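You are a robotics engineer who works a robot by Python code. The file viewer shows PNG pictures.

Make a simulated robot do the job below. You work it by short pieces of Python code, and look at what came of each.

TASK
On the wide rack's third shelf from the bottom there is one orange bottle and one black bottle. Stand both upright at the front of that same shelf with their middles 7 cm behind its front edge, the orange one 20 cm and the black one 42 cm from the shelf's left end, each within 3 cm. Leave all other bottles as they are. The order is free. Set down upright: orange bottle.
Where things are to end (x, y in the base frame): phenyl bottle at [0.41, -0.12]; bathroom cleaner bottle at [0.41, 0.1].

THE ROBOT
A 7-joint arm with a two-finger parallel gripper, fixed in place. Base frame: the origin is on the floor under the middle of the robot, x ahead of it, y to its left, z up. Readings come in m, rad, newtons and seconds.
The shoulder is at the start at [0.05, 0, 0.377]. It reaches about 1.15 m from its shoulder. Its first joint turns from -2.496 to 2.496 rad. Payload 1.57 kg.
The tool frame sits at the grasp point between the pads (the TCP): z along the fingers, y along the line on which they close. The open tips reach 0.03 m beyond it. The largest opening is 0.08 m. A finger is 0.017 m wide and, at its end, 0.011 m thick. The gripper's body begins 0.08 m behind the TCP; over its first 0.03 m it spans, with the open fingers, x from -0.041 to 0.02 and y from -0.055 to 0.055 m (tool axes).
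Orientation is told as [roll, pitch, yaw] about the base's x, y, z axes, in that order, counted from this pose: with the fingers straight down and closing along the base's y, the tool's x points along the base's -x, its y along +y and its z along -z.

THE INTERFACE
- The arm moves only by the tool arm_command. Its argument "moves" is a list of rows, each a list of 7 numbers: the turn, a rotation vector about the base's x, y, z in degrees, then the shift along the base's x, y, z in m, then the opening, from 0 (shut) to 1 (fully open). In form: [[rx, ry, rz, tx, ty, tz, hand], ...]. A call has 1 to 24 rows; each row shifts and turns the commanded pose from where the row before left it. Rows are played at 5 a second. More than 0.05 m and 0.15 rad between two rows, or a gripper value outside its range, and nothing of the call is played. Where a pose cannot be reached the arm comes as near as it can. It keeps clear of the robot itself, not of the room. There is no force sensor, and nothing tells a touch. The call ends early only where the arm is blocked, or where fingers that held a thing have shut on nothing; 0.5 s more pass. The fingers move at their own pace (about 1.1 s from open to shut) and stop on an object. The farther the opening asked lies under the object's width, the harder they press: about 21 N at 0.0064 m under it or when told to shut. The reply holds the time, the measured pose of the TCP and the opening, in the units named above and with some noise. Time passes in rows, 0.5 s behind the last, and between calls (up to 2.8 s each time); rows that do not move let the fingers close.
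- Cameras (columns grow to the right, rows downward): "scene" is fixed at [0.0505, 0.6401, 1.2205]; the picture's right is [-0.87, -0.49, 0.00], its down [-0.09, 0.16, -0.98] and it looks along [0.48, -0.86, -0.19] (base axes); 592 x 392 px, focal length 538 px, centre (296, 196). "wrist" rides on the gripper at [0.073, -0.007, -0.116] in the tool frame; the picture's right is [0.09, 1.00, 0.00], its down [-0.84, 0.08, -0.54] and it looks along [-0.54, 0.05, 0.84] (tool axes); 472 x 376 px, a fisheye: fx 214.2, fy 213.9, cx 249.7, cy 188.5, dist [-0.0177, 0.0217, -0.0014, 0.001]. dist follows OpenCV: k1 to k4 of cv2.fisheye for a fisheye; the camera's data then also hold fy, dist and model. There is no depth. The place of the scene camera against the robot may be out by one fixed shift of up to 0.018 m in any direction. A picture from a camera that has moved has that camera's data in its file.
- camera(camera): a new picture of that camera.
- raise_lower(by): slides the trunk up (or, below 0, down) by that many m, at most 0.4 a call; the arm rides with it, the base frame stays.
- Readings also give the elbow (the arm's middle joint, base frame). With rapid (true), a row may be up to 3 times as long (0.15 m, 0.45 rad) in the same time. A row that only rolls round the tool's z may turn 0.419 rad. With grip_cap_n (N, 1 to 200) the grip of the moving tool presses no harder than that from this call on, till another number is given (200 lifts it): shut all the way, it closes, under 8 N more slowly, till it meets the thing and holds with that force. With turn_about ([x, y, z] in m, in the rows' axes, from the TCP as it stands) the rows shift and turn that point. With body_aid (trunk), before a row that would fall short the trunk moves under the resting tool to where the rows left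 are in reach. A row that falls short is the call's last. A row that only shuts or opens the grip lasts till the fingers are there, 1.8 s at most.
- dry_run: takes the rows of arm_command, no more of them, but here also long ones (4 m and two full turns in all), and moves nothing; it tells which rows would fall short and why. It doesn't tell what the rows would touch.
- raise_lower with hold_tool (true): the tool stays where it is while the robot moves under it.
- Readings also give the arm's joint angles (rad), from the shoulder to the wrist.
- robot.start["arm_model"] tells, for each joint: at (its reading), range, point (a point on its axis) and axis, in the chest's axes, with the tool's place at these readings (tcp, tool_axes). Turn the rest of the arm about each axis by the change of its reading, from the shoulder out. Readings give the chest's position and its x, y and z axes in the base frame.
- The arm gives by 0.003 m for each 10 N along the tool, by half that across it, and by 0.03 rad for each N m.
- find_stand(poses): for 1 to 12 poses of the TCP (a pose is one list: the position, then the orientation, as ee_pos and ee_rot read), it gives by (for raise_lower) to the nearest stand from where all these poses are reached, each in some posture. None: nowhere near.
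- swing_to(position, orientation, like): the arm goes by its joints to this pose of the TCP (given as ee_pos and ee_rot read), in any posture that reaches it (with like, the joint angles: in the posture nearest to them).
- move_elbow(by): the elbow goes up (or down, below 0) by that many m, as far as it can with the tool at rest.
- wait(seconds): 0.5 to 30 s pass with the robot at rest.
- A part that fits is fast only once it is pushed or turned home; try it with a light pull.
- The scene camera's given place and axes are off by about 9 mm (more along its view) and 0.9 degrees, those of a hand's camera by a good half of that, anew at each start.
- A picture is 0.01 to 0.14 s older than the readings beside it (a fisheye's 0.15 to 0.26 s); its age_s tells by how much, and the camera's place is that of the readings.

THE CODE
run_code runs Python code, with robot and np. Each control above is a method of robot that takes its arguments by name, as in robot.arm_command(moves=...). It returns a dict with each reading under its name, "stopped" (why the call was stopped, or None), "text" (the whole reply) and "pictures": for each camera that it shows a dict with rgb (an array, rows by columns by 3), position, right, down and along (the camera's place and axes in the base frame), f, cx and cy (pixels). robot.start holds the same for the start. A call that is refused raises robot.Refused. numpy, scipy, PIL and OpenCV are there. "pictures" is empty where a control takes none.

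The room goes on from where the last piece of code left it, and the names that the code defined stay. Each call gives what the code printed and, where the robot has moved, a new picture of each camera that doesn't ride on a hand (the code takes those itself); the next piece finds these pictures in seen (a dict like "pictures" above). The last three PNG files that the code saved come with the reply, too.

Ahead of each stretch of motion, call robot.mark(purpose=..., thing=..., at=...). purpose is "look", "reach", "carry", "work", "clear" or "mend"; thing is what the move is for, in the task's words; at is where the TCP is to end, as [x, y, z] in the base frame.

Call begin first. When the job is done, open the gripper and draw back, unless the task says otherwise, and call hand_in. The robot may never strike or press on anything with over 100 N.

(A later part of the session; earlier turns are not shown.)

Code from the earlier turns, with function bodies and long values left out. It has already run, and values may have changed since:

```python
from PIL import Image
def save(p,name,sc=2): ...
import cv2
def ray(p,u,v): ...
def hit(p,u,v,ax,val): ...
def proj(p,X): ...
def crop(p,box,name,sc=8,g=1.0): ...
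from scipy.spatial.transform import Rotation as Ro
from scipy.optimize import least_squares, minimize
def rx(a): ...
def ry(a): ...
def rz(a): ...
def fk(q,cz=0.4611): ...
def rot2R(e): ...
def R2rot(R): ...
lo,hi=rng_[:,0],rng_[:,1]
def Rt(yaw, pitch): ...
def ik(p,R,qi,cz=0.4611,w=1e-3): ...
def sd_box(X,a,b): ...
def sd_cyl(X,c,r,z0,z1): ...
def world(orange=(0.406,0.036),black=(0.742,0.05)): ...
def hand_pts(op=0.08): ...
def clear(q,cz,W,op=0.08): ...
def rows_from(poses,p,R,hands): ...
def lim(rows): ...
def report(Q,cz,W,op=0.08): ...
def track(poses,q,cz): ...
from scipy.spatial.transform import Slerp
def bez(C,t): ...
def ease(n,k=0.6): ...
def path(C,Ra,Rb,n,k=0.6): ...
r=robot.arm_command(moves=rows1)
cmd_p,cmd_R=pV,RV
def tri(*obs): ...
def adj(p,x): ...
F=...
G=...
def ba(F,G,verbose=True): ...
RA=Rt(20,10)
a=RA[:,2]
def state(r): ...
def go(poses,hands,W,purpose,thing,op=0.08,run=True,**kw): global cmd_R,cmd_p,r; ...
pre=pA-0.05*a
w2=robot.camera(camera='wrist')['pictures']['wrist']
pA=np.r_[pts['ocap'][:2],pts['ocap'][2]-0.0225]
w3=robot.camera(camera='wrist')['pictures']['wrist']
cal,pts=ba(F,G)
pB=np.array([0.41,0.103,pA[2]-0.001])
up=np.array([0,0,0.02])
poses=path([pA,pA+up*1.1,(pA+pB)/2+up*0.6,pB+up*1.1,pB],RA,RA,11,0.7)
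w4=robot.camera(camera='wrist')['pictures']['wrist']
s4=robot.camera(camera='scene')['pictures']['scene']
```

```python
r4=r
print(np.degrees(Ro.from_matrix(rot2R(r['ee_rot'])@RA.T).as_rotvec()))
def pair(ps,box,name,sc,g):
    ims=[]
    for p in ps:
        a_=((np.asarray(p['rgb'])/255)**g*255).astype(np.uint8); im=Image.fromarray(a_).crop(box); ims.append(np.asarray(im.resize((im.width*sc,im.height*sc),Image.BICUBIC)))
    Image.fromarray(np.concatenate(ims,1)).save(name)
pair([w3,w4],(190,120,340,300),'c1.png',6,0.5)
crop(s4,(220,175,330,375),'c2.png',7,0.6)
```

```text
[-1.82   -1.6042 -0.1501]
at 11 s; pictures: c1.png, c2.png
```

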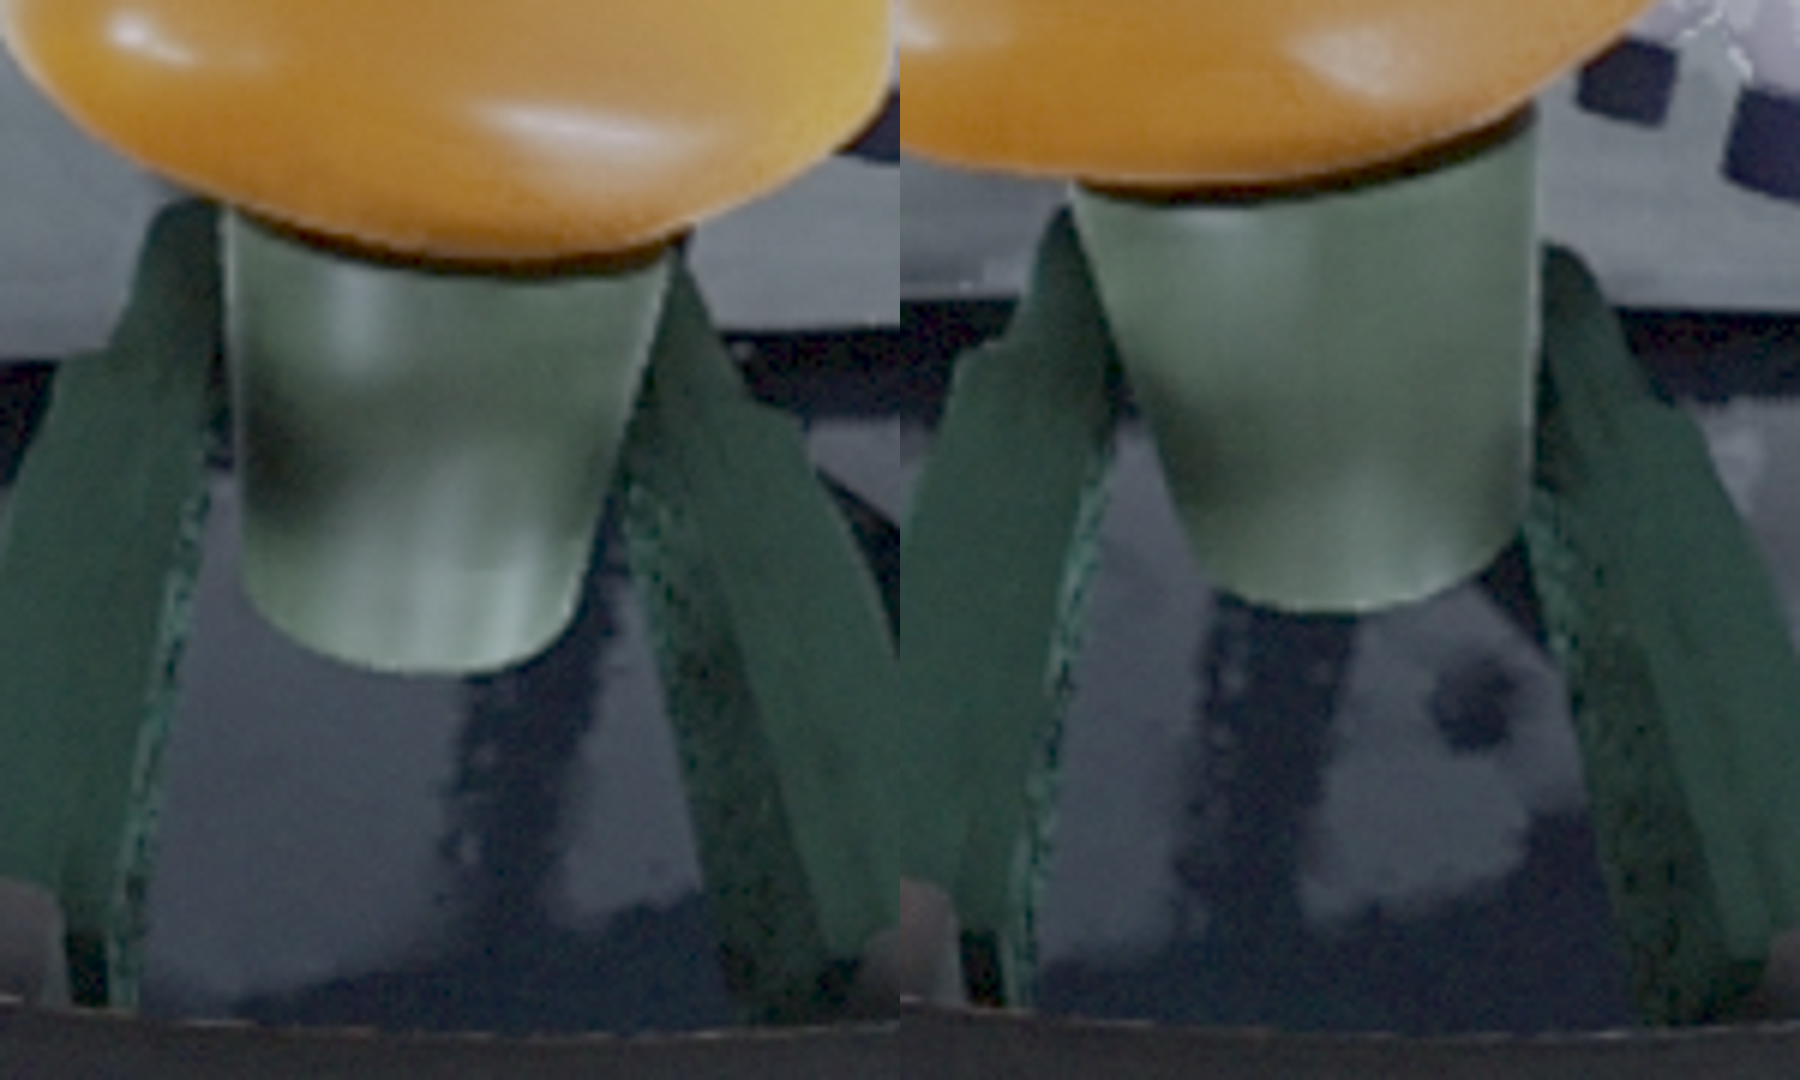

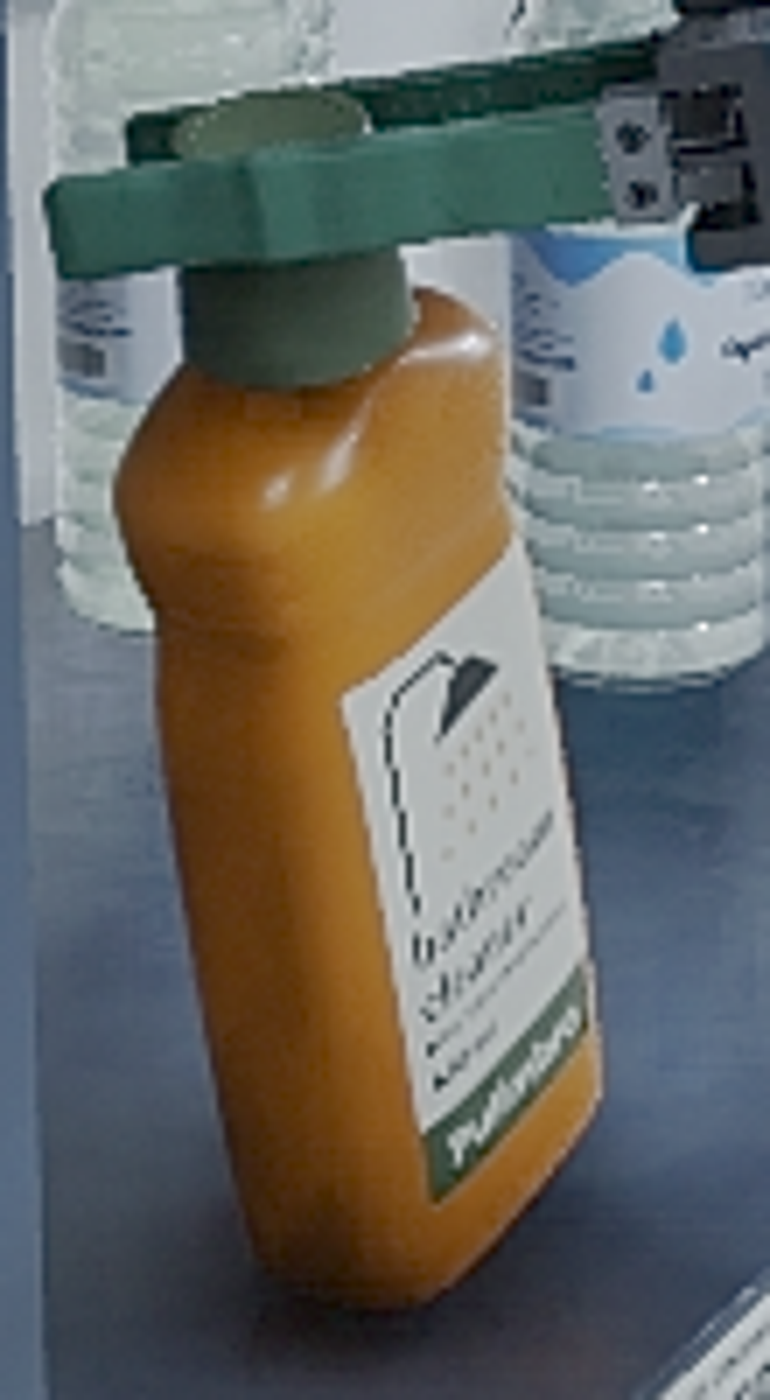

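```python
base0=np.r_[pts['ocap'][:2],0.873]
body={n:pts[n]-base0 for n in ('ocap','lTL','lTR','lBL','lBR')}
def fitpose(obs,x0=np.zeros(6)):
    def f(x):
        R=Ro.from_rotvec(x[3:]).as_matrix()
        return np.concatenate([proj(adj(p,cal),base0+x[:3]+R@body[n])-[u,v] for n,p,u,v in obs])
    r_=least_squares(f,x0,x_scale=0.01); x=r_.x; R=Ro.from_rotvec(x[3:]).as_matrix()
    print('base',base0+x[:3],'rot',np.degrees(x[3:]),'res',np.round(r_.fun,1)); return base0+x[:3],R
b4,Rb4=fitpose([('ocap',s4,220+270/7,175+130/7),('lTL',s4,220+340/7,175+698/7),('lTR',s4,220+519/7,175+537/7),('lBL',s4,220+434/7,175+1205/7),('lBR',s4,220+588/7,175+1030/7),('lTR',w4,375/2,68/2),('lTL',w4,627/2,62/2),('ocap',w4,190+(1355-900)/6,120+525/6)])
print('cap',b4+Rb4@body['ocap'])
for w_ in (0.025,0.03,0.035): print(w_,'left edge',b4+Rb4@[0,w_,0],'was',base0+[0,w_,0])
print('tcp in bottle',Rb4.T@(np.array(r['ee_pos'])-b4))
print(fk(np.array(r['joint angles']),r['chest position'][2])[0][-1])
```

```text
base [0.4115 0.0392 0.8832] rot [-16.3061  -3.3469  -0.0346] res [ 2.3 -0.1  1.   0.5  1.1 -0.3 -0.3  0.3 -0.3  0.4  0.1  0.6 -0.4  1.3
  0.5 -2.3]
cap [0.3978 0.1057 1.1101]
0.025 left edge [0.4117 0.0632 0.8762] was [0.4107 0.0528 0.873 ]
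0.03 left edge [0.4117 0.068  0.8748] was [0.4107 0.0578 0.873 ]
0.035 left edge [0.4118 0.0728 0.8734] was [0.4107 0.0628 0.873 ]
tcp in bottle [ 0.007  -0.0002  0.2261]
[0.4078 0.1022 1.0997]
at 11 s; pictures: none, as the robot has not moved
```

```python
pU=np.array([0.4165,0.0395,1.0905])
poses=[(np.array([0.4085,0.103,1.091]),RA),(np.array([0.407,0.1025,1.096]),RA)]+path([(0.407,0.1025,1.096),(0.412,0.071,1.0965),pU],RA,RA,9,0.7)
go(poses,0.0,world(None,(0.755,0.038)),'mend','orange bottle',op=0.042)
w5=robot.camera(camera='wrist')['pictures']['wrist']; save(w5,'w5.png',2)
s5=robot.camera(camera='scene')['pictures']['scene']; crop(s5,(220,175,330,375),'c2.png',7,0.6)
print(np.degrees(Ro.from_matrix(rot2R(r['ee_rot'])@RA.T).as_rotvec()))
```

```text
shelf 0.139/0.201 upper 0.057/0.062 tag1 0.010/0.018 tag2 0.053/0.063 post 0.120/0.161 w1 0.232/0.236 w2 0.265/0.289 w3 0.326/0.387 low 0.260/0.255 wall 0.345/0.472 black 0.271/0.402
(11, np.float64(0.0), np.float64(0.01)) every row is in reach
time_s: 13.3
ee_pos: [0.4151, 0.0396, 1.0954]
ee_rot: [0.076, -1.401, 0.271]
width: 0.0401
joint angles: [0.188, -0.131, 0.063, 0.312, 0.538, 0.346, -0.499]
elbow: [-0.0194, -0.023, 1.0004]
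joints allow a turn about the tool's z of: [0.873, -3.491]
trunk travel left (down, up): [-0.097, 0.113]
chest position: [-0.0009, 0.0008, 0.463]
chest axes: [[1.0, 0.0, 0.0013], [0.0, 1.0, -0.0007], [-0.0013, 0.0007, 1.0]] None
[ 0.793  -0.0307 -0.1827]
at 13 s; pictures: scene, w5.png, c2.png
```

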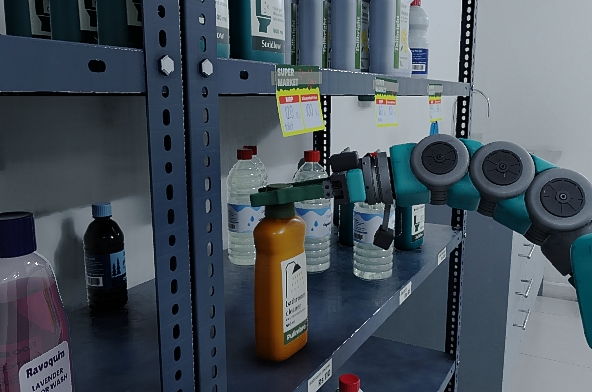

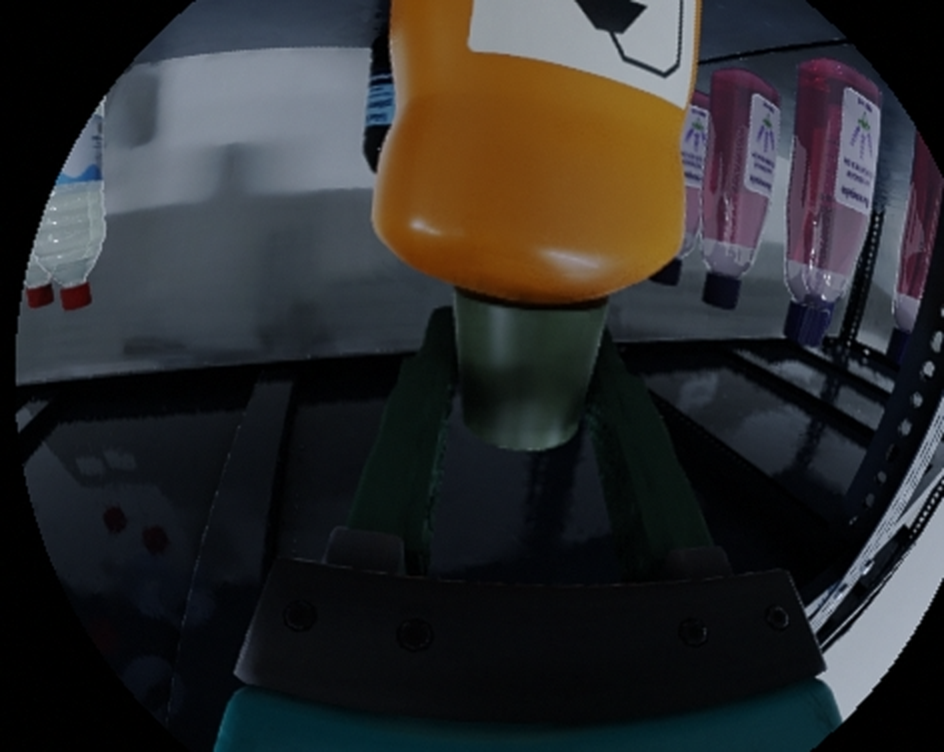

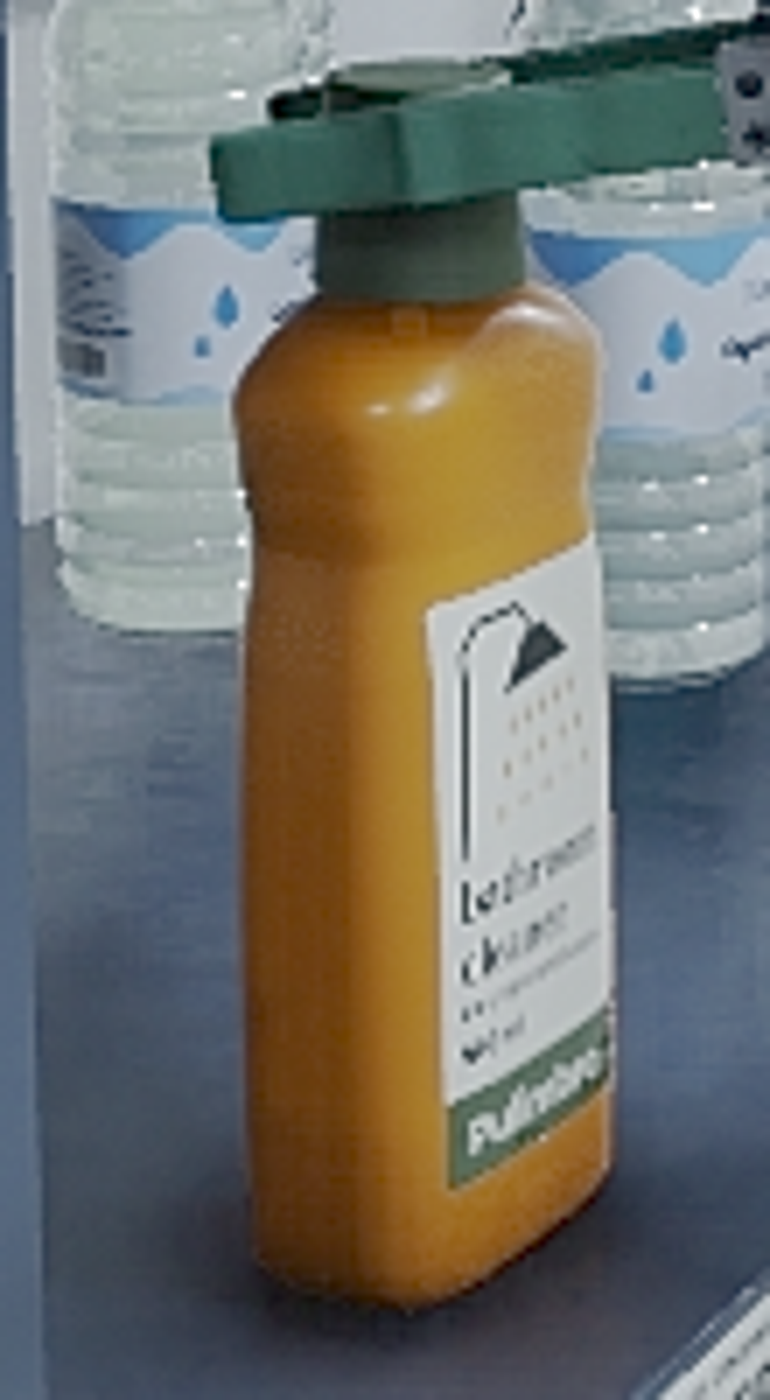

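```python
b5,Rb5=fitpose([('ocap',s5,220+418/7,175+78/7),('lTL',s5,220+424/7,175+606/7),('lTR',s5,220+595/7,175+540/7),('lBL',s5,220+448/7,175+1191/7),('lBR',s5,220+609/7,175+1088/7),('lTR',w5,468/2,50/2),('lTL',w5,684/2,108/2)])
cap5=b5+Rb5@body['ocap']; print(cap5)
assert np.degrees(np.arccos(Rb5[2,2]))<3
pA2=np.array([(b5[0]+cap5[0])/2,(b5[1]+0.038)/2,1.080]); print(pA2)
h=np.array([0.416,0.0395,1.094])
poses=[(h,RA),(h,RA)]+path([h,pA2],RA,RA,3)+[(pA2,RA),(pA2,RA)]
go(poses,[0,0.7,0.7,0.7,0.7,0.7,0],world(None,(0.755,0.038)),'mend','orange bottle',op=0.056)
rg=r; w6=robot.camera(camera='wrist')['pictures']['wrist']; s6=robot.camera(camera='scene')['pictures']['scene']
assert 0.036<r['width']<0.047
pL=pA2+[0,0,0.028]
go(path([pA2,pL],RA,RA,5),0.0,world(None,(0.755,0.038)),'carry','orange bottle',op=0.042)
w7=robot.camera(camera='wrist')['pictures']['wrist']; s7=robot.camera(camera='scene')['pictures']['scene']
pair([w6,w7],(170,0,370,280),'c1.png',4,0.6); pair([s6,s7],(230,110,400,380),'c2.png',5,0.6)
```

```text
base [0.4113 0.0352 0.8719] rot [-1.1498 -0.4804  0.3172] res [ 0.5  0.2  0.7  1.7  0.3 -0.5  0.5  1.3 -0.5  0.1  0.2  0.4 -0.9  0.6]
[0.4093 0.04   1.1086]
[0.4103 0.0366 1.08  ]
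shelf 0.131/0.193 upper 0.059/0.061 tag1 0.013/0.031 tag2 0.053/0.062 post 0.176/0.220 w1 0.231/0.236 w2 0.265/0.289 w3 0.320/0.387 low 0.252/0.255 wall 0.343/0.472 black 0.270/0.403
(7, np.float64(0.0), np.float64(0.006)) every row is in reach
time_s: 16.1
ee_pos: [0.4086, 0.0358, 1.0811]
ee_rot: [-0.031, -1.401, 0.378]
width: 0.043
joint angles: [0.182, -0.145, 0.073, 0.335, 0.52, 0.332, -0.538]
elbow: [-0.0293, -0.0253, 0.9984]
joints allow a turn about the tool's z of: [0.873, -3.491]
trunk travel left (down, up): [-0.097, 0.113]
chest position: [-0.0006, 0.0008, 0.463]
chest axes: [[1.0, 0.0, 0.0007], [0.0, 1.0, -0.0007], [-0.0007, 0.0007, 1.0]] None
shelf 0.135/0.197 upper 0.045/0.053 tag1 0.000/0.031 tag2 0.051/0.059 post 0.184/0.224 w1 0.231/0.236 w2 0.266/0.291 w3 0.328/0.391 low 0.256/0.255 wall 0.351/0.478 black 0.276/0.408
(5, np.float64(0.0), np.float64(0.007)) every row is in reach
time_s: 17.6
ee_pos: [0.41, 0.0369, 1.108]
ee_rot: [-0.035, -1.4, 0.383]
width: 0.043
joint angles: [0.195, -0.126, 0.063, 0.293, 0.525, 0.365, -0.487]
elbow: [-0.0157, -0.0255, 1.0099]
joints allow a turn about the tool's z of: [0.873, -3.316]
trunk travel left (down, up): [-0.097, 0.113]
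chest position: [-0.0004, 0.0009, 0.463]
chest axes: [[1.0, 0.0, 0.0003], [0.0, 1.0, -0.0009], [-0.0003, 0.0009, 1.0]] None
at 18 s; pictures: scene, c1.png, c2.png
```

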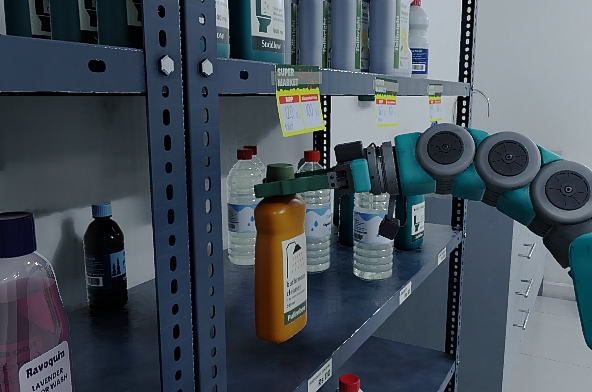

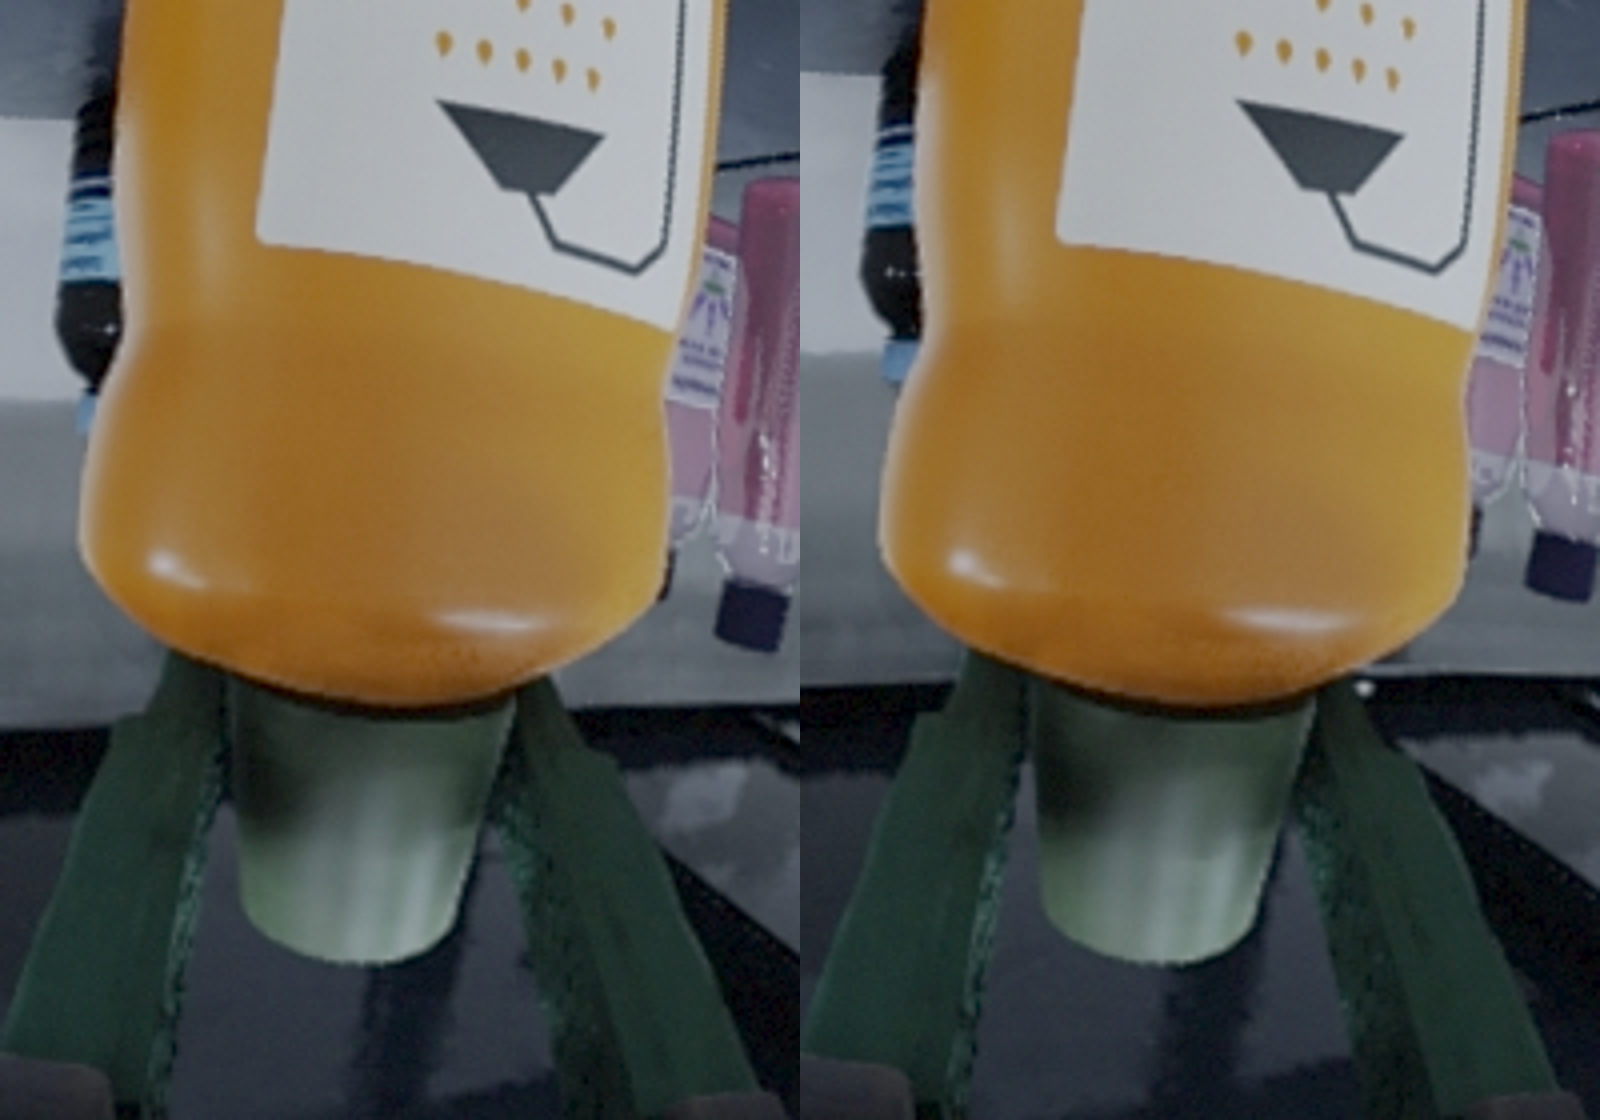

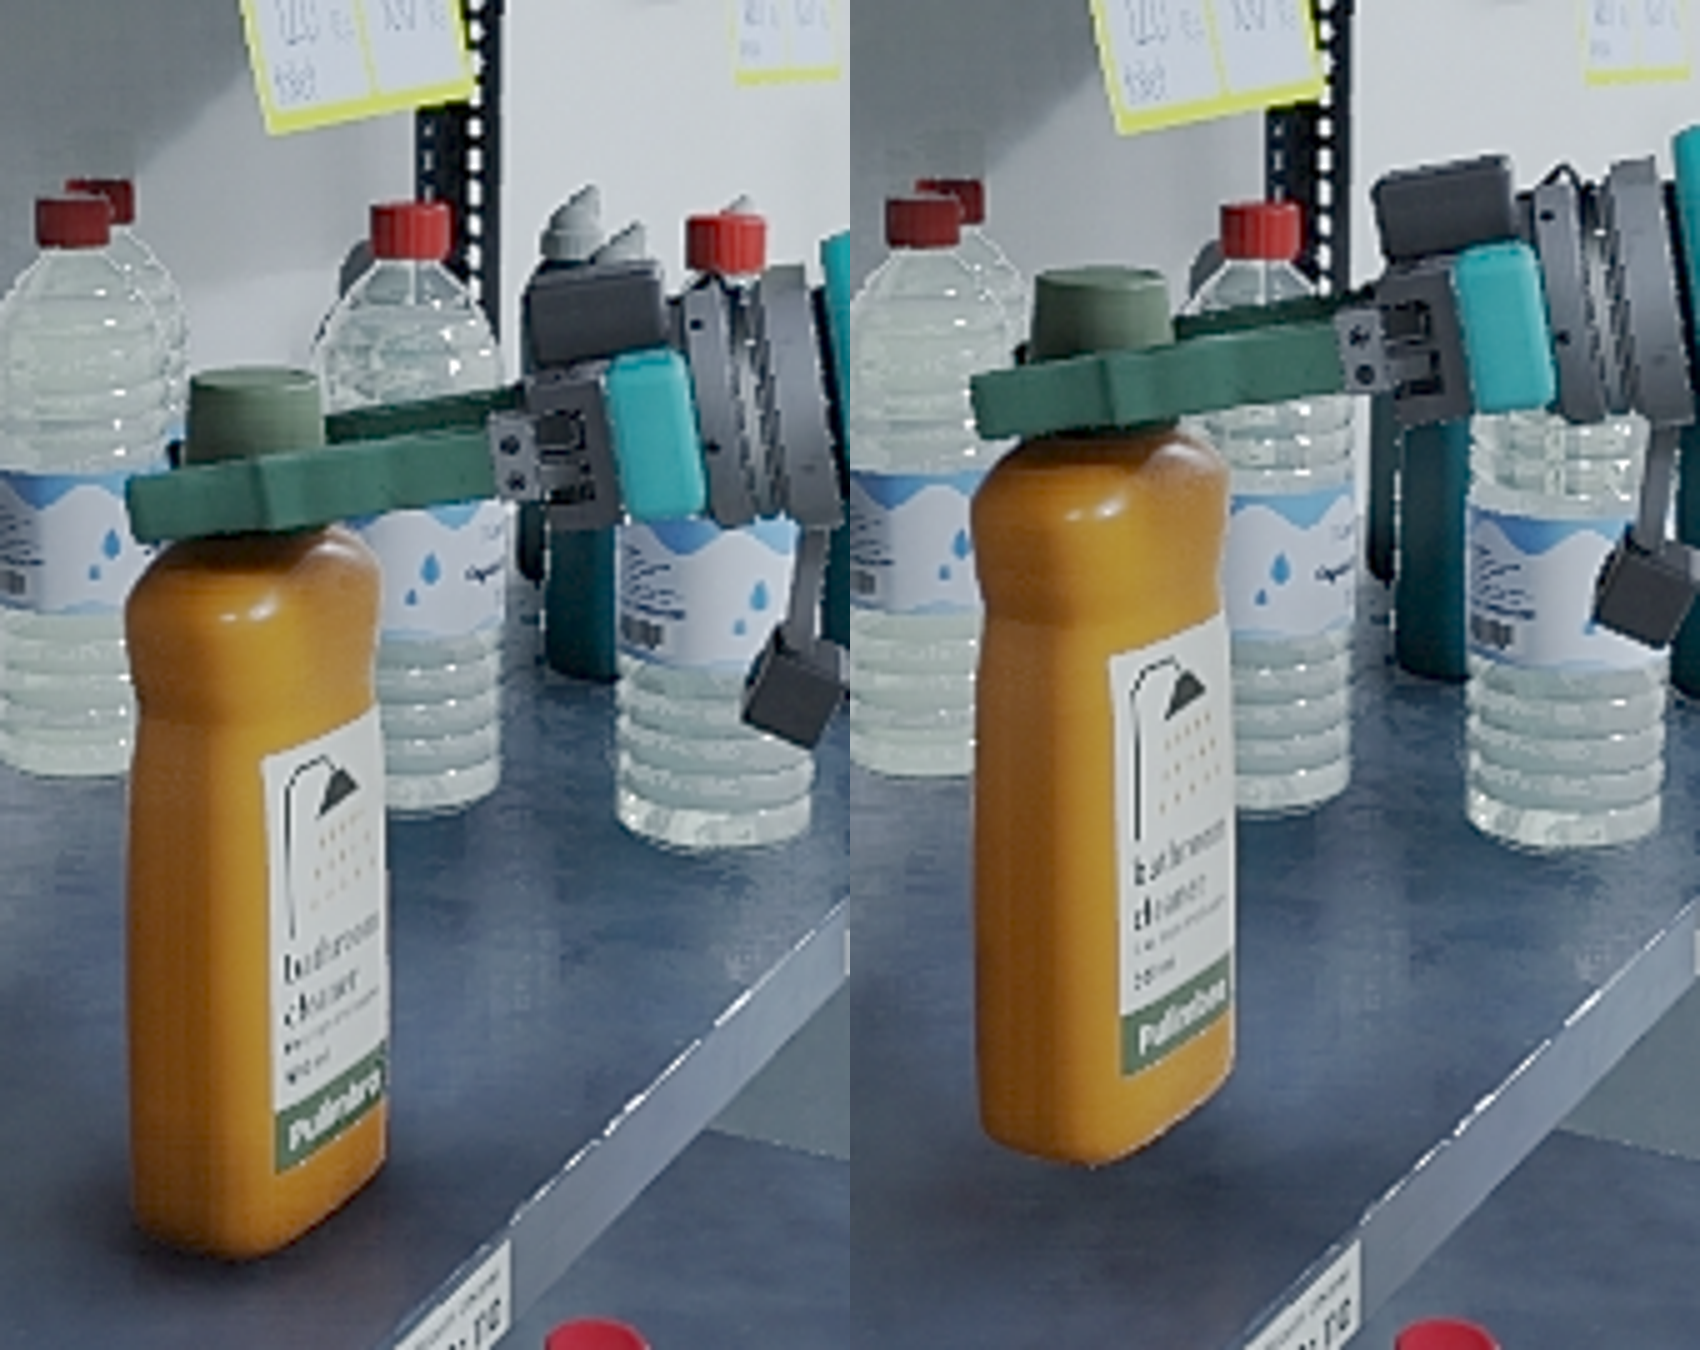

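```python
def shift_in_hand(pa,pb,box):
    A=cv2.cvtColor(pa['rgb'],cv2.COLOR_RGB2GRAY); B=cv2.cvtColor(pb['rgb'],cv2.COLOR_RGB2GRAY)
    m=cv2.matchTemplate(B,A[box[1]:box[3],box[0]:box[2]],cv2.TM_CCOEFF_NORMED); _,sc,_,loc=cv2.minMaxLoc(m); return np.array(loc)-box[:2],sc
pB=np.array([0.41,0.103,1.0795]); pBh=np.array([0.41,0.103,1.105])
robot.mark(purpose='carry',thing='orange bottle',at=pB.tolist())
go(path([pL,pBh],RA,RA,8,0.8),0.0,world(None,(0.755,0.038)),None,None,op=0.042)
w8=robot.camera(camera='wrist')['pictures']['wrist']; s8=robot.camera(camera='scene')['pictures']['scene']
sh,sc=shift_in_hand(w7,w8,(270,5,335,70)); print(sh,sc)
if np.abs(sh).max()<=2 and np.linalg.norm(np.array(r['ee_pos'])-pBh)<0.004:
    go(path([pBh,pB],RA,RA,5,0.8),0.0,world(None,(0.755,0.038)),None,None,op=0.042)
w9=robot.camera(camera='wrist')['pictures']['wrist']; s9=robot.camera(camera='scene')['pictures']['scene']
print(shift_in_hand(w7,w9,(270,5,335,70)))
pair([s8,s9],(200,110,400,392),'c2.png',4,0.6)
```

```text
shelf 0.155/0.217 upper 0.045/0.054 tag1 0.000/0.012 tag2 0.055/0.062 post 0.121/0.160 w1 0.235/0.240 w2 0.270/0.294 w3 0.331/0.393 low 0.276/0.255 wall 0.351/0.478 black 0.280/0.409
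(8, np.float64(0.0), np.float64(0.011)) every row is in reach
time_s: 19.6
ee_pos: [0.4102, 0.1014, 1.1055]
ee_rot: [-0.035, -1.4, 0.383]
width: 0.043
joint angles: [0.14, -0.134, -0.019, 0.302, 0.593, 0.342, -0.396]
elbow: [-0.0178, 0.0158, 1.0055]
joints allow a turn about the tool's z of: [0.0, -3.491]
trunk travel left (down, up): [-0.097, 0.113]
chest position: [-0.0005, 0.0011, 0.463]
chest axes: [[1.0, 0.0, 0.0003], [0.0, 1.0, -0.0012], [-0.0003, 0.0012, 1.0]] None
[0 0] 0.999219536781311
shelf 0.131/0.193 upper 0.051/0.058 tag1 0.005/0.014 tag2 0.116/0.119 post 0.121/0.160 w1 0.294/0.297 w2 0.322/0.341 w3 0.381/0.428 low 0.251/0.255 wall 0.352/0.478 black 0.279/0.405
(5, np.float64(0.0), np.float64(0.007)) every row is in reach
time_s: 21.2
ee_pos: [0.4086, 0.1012, 1.0802]
ee_rot: [-0.032, -1.399, 0.376]
width: 0.043
joint angles: [0.106, -0.154, -0.019, 0.34, 0.593, 0.312, -0.435]
elbow: [-0.0301, 0.0176, 0.9992]
joints allow a turn about the tool's z of: [0.175, -3.491]
trunk travel left (down, up): [-0.097, 0.113]
chest position: [-0.0006, 0.0009, 0.4631]
chest axes: [[1.0, -0.0001, 0.0007], [0.0001, 1.0, -0.0009], [-0.0007, 0.0009, 1.0]] None
(array([0, 0]), 0.9973750114440918)
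at 21 s; pictures: scene, c2.png
```

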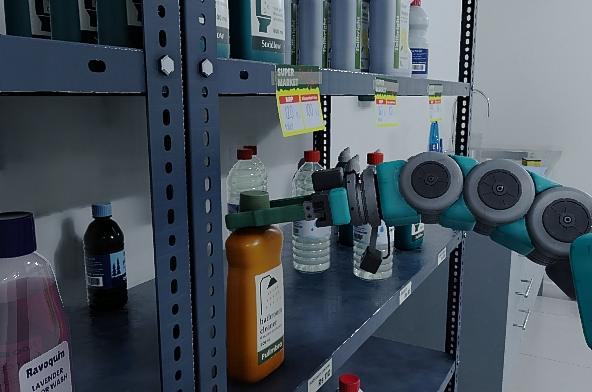

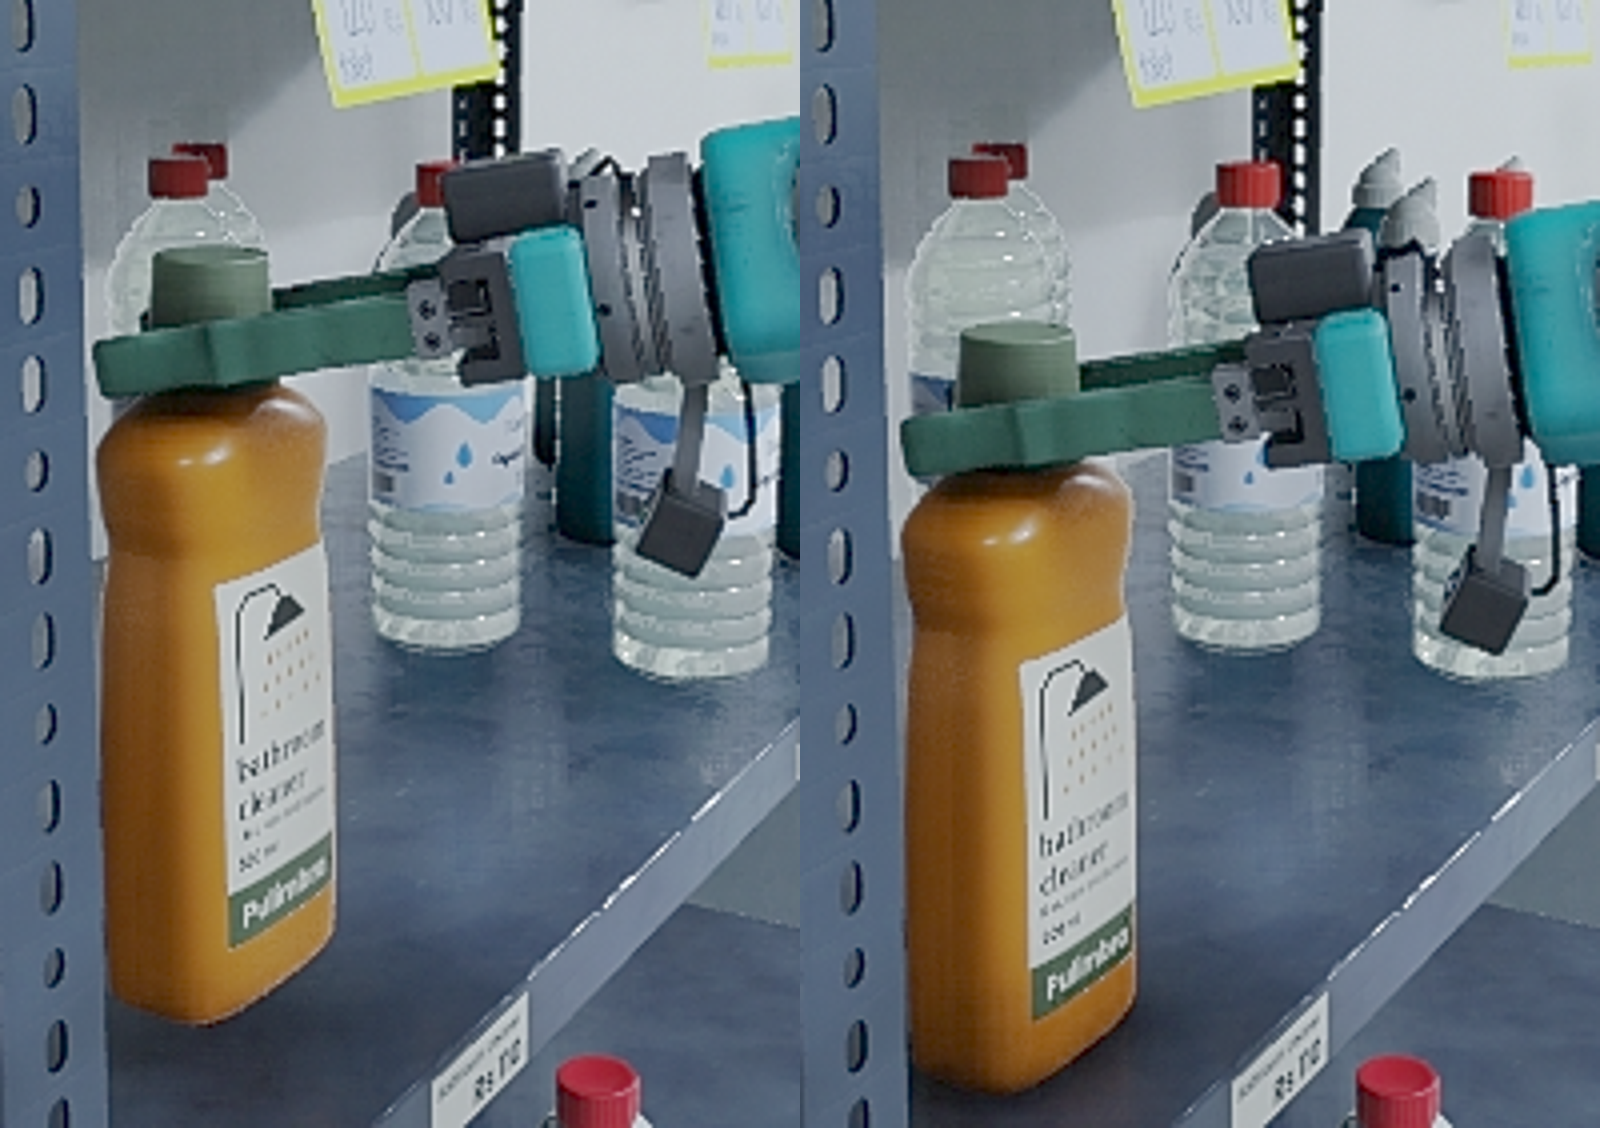

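```python
OR=(0.409,0.101); BL=(0.756,0.040); W=world(OR,BL)
RC=Rt(22,15); c=RC[:,2]; pC=np.array([*BL,0.966]); preC=pC-0.085*c
out=pB-0.06*a+[0,0,0.002]
T=np.array([0.1,0.33,0.64,1.0]); seg1=[(pB,RA)]+[(pB+(out-pB)*t,RA) for t in T]
def arc(C,Ra,Rb,n,prof):
    tt=np.linspace(0,1,400); X=np.array([bez(C,t) for t in tt]); L=np.r_[0,np.cumsum(np.linalg.norm(np.diff(X,axis=0),axis=1))]
    v=np.interp(np.linspace(0,1,n),np.linspace(0,1,len(prof)),prof); S=np.cumsum(v)/v.sum()
    sl=Slerp([0,1],Ro.from_matrix([Ra,Rb])); return [(bez(C,np.interp(u*L[-1],L,tt)),sl(min(u,1)).as_matrix()) for u in S]
seg2=arc([out,out-0.075*a,(0.27,-0.06,1.06),(0.42,-0.10,1.03),preC-0.12*c,preC],RA,RC,17,[0.4,0.9,1,1,1,0.9,0.3])
for p_,_ in seg2: print(p_)
Q=go(seg1+seg2,1.0,W,None,None,run=False)
print([round(clear(q,0.463,W)['orange'][0],3).item() for q in Q])
for q1 in (-0.9,-0.6,-0.3,0,0.3,0.6):
    def f(q):
        P,Rq=fk(q,0.463); return np.r_[P[-1]-pC,0.3*Ro.from_matrix(Rq@RC.T).as_rotvec(),0.1*(q[0]-q1)]
    z=least_squares(f,Q[-1],bounds=(lo,hi)); C_=clear(z.x,0.463,W); print(z.x,round(z.cost,6),np.round(C_['orange'],3),np.round(C_['shelf'],3),np.round(C_['w1'],3))
```

```text
[0.3418 0.0765 1.0936]
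[0.3263 0.0627 1.0933]
[0.3145 0.0384 1.0885]
[0.3165 0.0079 1.0786]
[ 0.3342 -0.0182  1.067 ]
[ 0.3622 -0.0363  1.056 ]
[ 0.3949 -0.0467  1.0465]
[ 0.4292 -0.051   1.0383]
[ 0.4641 -0.0508  1.031 ]
[ 0.499  -0.0471  1.0245]
[ 0.5335 -0.0406  1.0183]
[ 0.5671 -0.0318  1.0124]
[ 0.5989 -0.0218  1.0065]
[ 0.629  -0.011   1.0005]
[ 0.6534 -0.0014  0.995 ]
[0.6703 0.0054 0.9907]
[0.6799 0.0092 0.988 ]
shelf 0.042/0.092 upper 0.072/0.076 tag1 0.024/0.028 tag2 0.046/0.034 post 0.102/0.160 w1 0.124/0.113 w2 0.132/0.132 w3 0.159/0.166 low 0.162/0.210 wall 0.074/0.204 orange 0.014/0.073 black 0.034/0.144
(22, np.float64(0.007), np.float64(0.036)) every row is in reach
[0.014, 0.014, 0.015, 0.019, 0.025, 0.029, 0.041, 0.062, 0.057, 0.044, 0.039, 0.047, 0.052, 0.061, 0.07, 0.074, 0.075, 0.078, 0.081, 0.091, 0.101, 0.107]
[-0.9     0.0778  0.4104  0.0776 -0.46    0.3243 -0.4848] 0.0 [0.172 0.059] [0.02  0.003] [0.291 0.158]
[-0.6     0.0981  0.3273  0.1351 -0.1922  0.2968 -0.4844] 0.0 [0.172 0.064] [0.02  0.017] [0.291 0.155]
[-0.3     0.1141  0.2116  0.1757  0.1442  0.278  -0.5435] 0.0 [0.172 0.063] [0.02  0.031] [0.291 0.156]
[ 0.      0.1221  0.0724  0.1977  0.5271  0.275  -0.6357] 0.0 [0.172 0.056] [0.02  0.041] [0.291 0.16 ]
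[ 0.3     0.1204 -0.0753  0.1995  0.9049  0.2894 -0.7076] 0.0 [0.172 0.047] [0.02 0.04] [0.291 0.165]
[ 0.6     0.1093 -0.2141  0.1809  1.2366  0.3127 -0.7213] 0.0 [0.172 0.04 ] [0.02  0.031] [0.291 0.169]
at 21 s; pictures: scene
```

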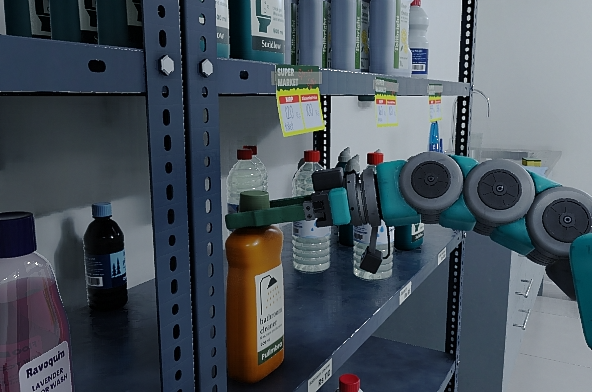

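```python
out=pB-0.07*a+[0,0,0.002]
seg1=[(pB,RA)]+path([pB,out],RA,RA,4)
go(seg1,1.0,W,'clear','orange bottle')
assert r['width']>0.075 and r['stopped'] is None
w10=robot.camera(camera='wrist')['pictures']['wrist']
seg2=arc([out,out-0.06*a,(0.27,-0.06,1.06),(0.42,-0.10,1.03),preC-0.12*c,preC],RA,RC,17,[0.4,0.9,1,1,1,0.9,0.3])
go(seg2,1.0,W,'reach','black bottle')
q,cz=state(r); report([q],cz,W)
w11=robot.camera(camera='wrist')['pictures']['wrist']; save(w11,'w11.png',3); r11=r
crop(w11,(180,0,340,260),'c1.png',5,0.55)
```

```text
shelf 0.131/0.193 upper 0.072/0.076 tag1 0.025/0.028 tag2 0.114/0.124 post 0.102/0.160 w1 0.294/0.297 w2 0.322/0.341 w3 0.363/0.428 low 0.251/0.255 wall 0.345/0.478 orange 0.014/0.073 black 0.271/0.406
(5, np.float64(0.0), np.float64(0.022)) every row is in reach
time_s: 23.3
ee_pos: [0.3453, 0.0797, 1.0946]
ee_rot: [0.015, -1.399, 0.331]
width: 0.0798
joint angles: [0.194, -0.183, 0.028, 0.333, 0.565, 0.363, -0.431]
elbow: [-0.0787, 0.0118, 0.9882]
joints allow a turn about the tool's z of: [0.524, -3.491]
trunk travel left (down, up): [-0.097, 0.113]
chest position: [-0.0008, 0.001, 0.4625]
chest axes: [[1.0, 0.0, 0.0011], [0.0, 1.0, -0.0011], [-0.0011, 0.0011, 1.0]] None
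shelf 0.042/0.092 upper 0.086/0.091 tag1 0.058/0.088 tag2 0.046/0.034 post 0.125/0.221 w1 0.124/0.114 w2 0.133/0.132 w3 0.159/0.166 low 0.162/0.210 wall 0.074/0.204 orange 0.034/0.080 black 0.034/0.144
(17, np.float64(0.007), np.float64(0.035)) every row is in reach
time_s: 27.8
ee_pos: [0.6803, 0.0081, 0.9874]
ee_rot: [0.0, -1.309, 0.384]
width: 0.0798
joint angles: [0.01, 0.056, 0.117, 0.244, 0.463, 0.284, -0.67]
elbow: [0.2237, -0.0704, 0.9776]
joints allow a turn about the tool's z of: [3.84, -2.618]
trunk travel left (down, up): [-0.097, 0.113]
chest position: [-0.0012, 0.0001, 0.4614]
chest axes: [[1.0, 0.0, -0.0011], [0.0, 1.0, -0.0006], [0.0011, 0.0006, 1.0]] None
shelf 0.041/0.091 upper 0.150/0.114 tag1 0.226/0.128 tag2 0.248/0.073 post 0.290/0.284 w1 0.223/0.131 w2 0.158/0.131 w3 0.155/0.163 low 0.161/0.208 wall 0.073/0.203 orange 0.110/0.083 black 0.032/0.144
at 28 s; pictures: scene, w11.png, c1.png
```

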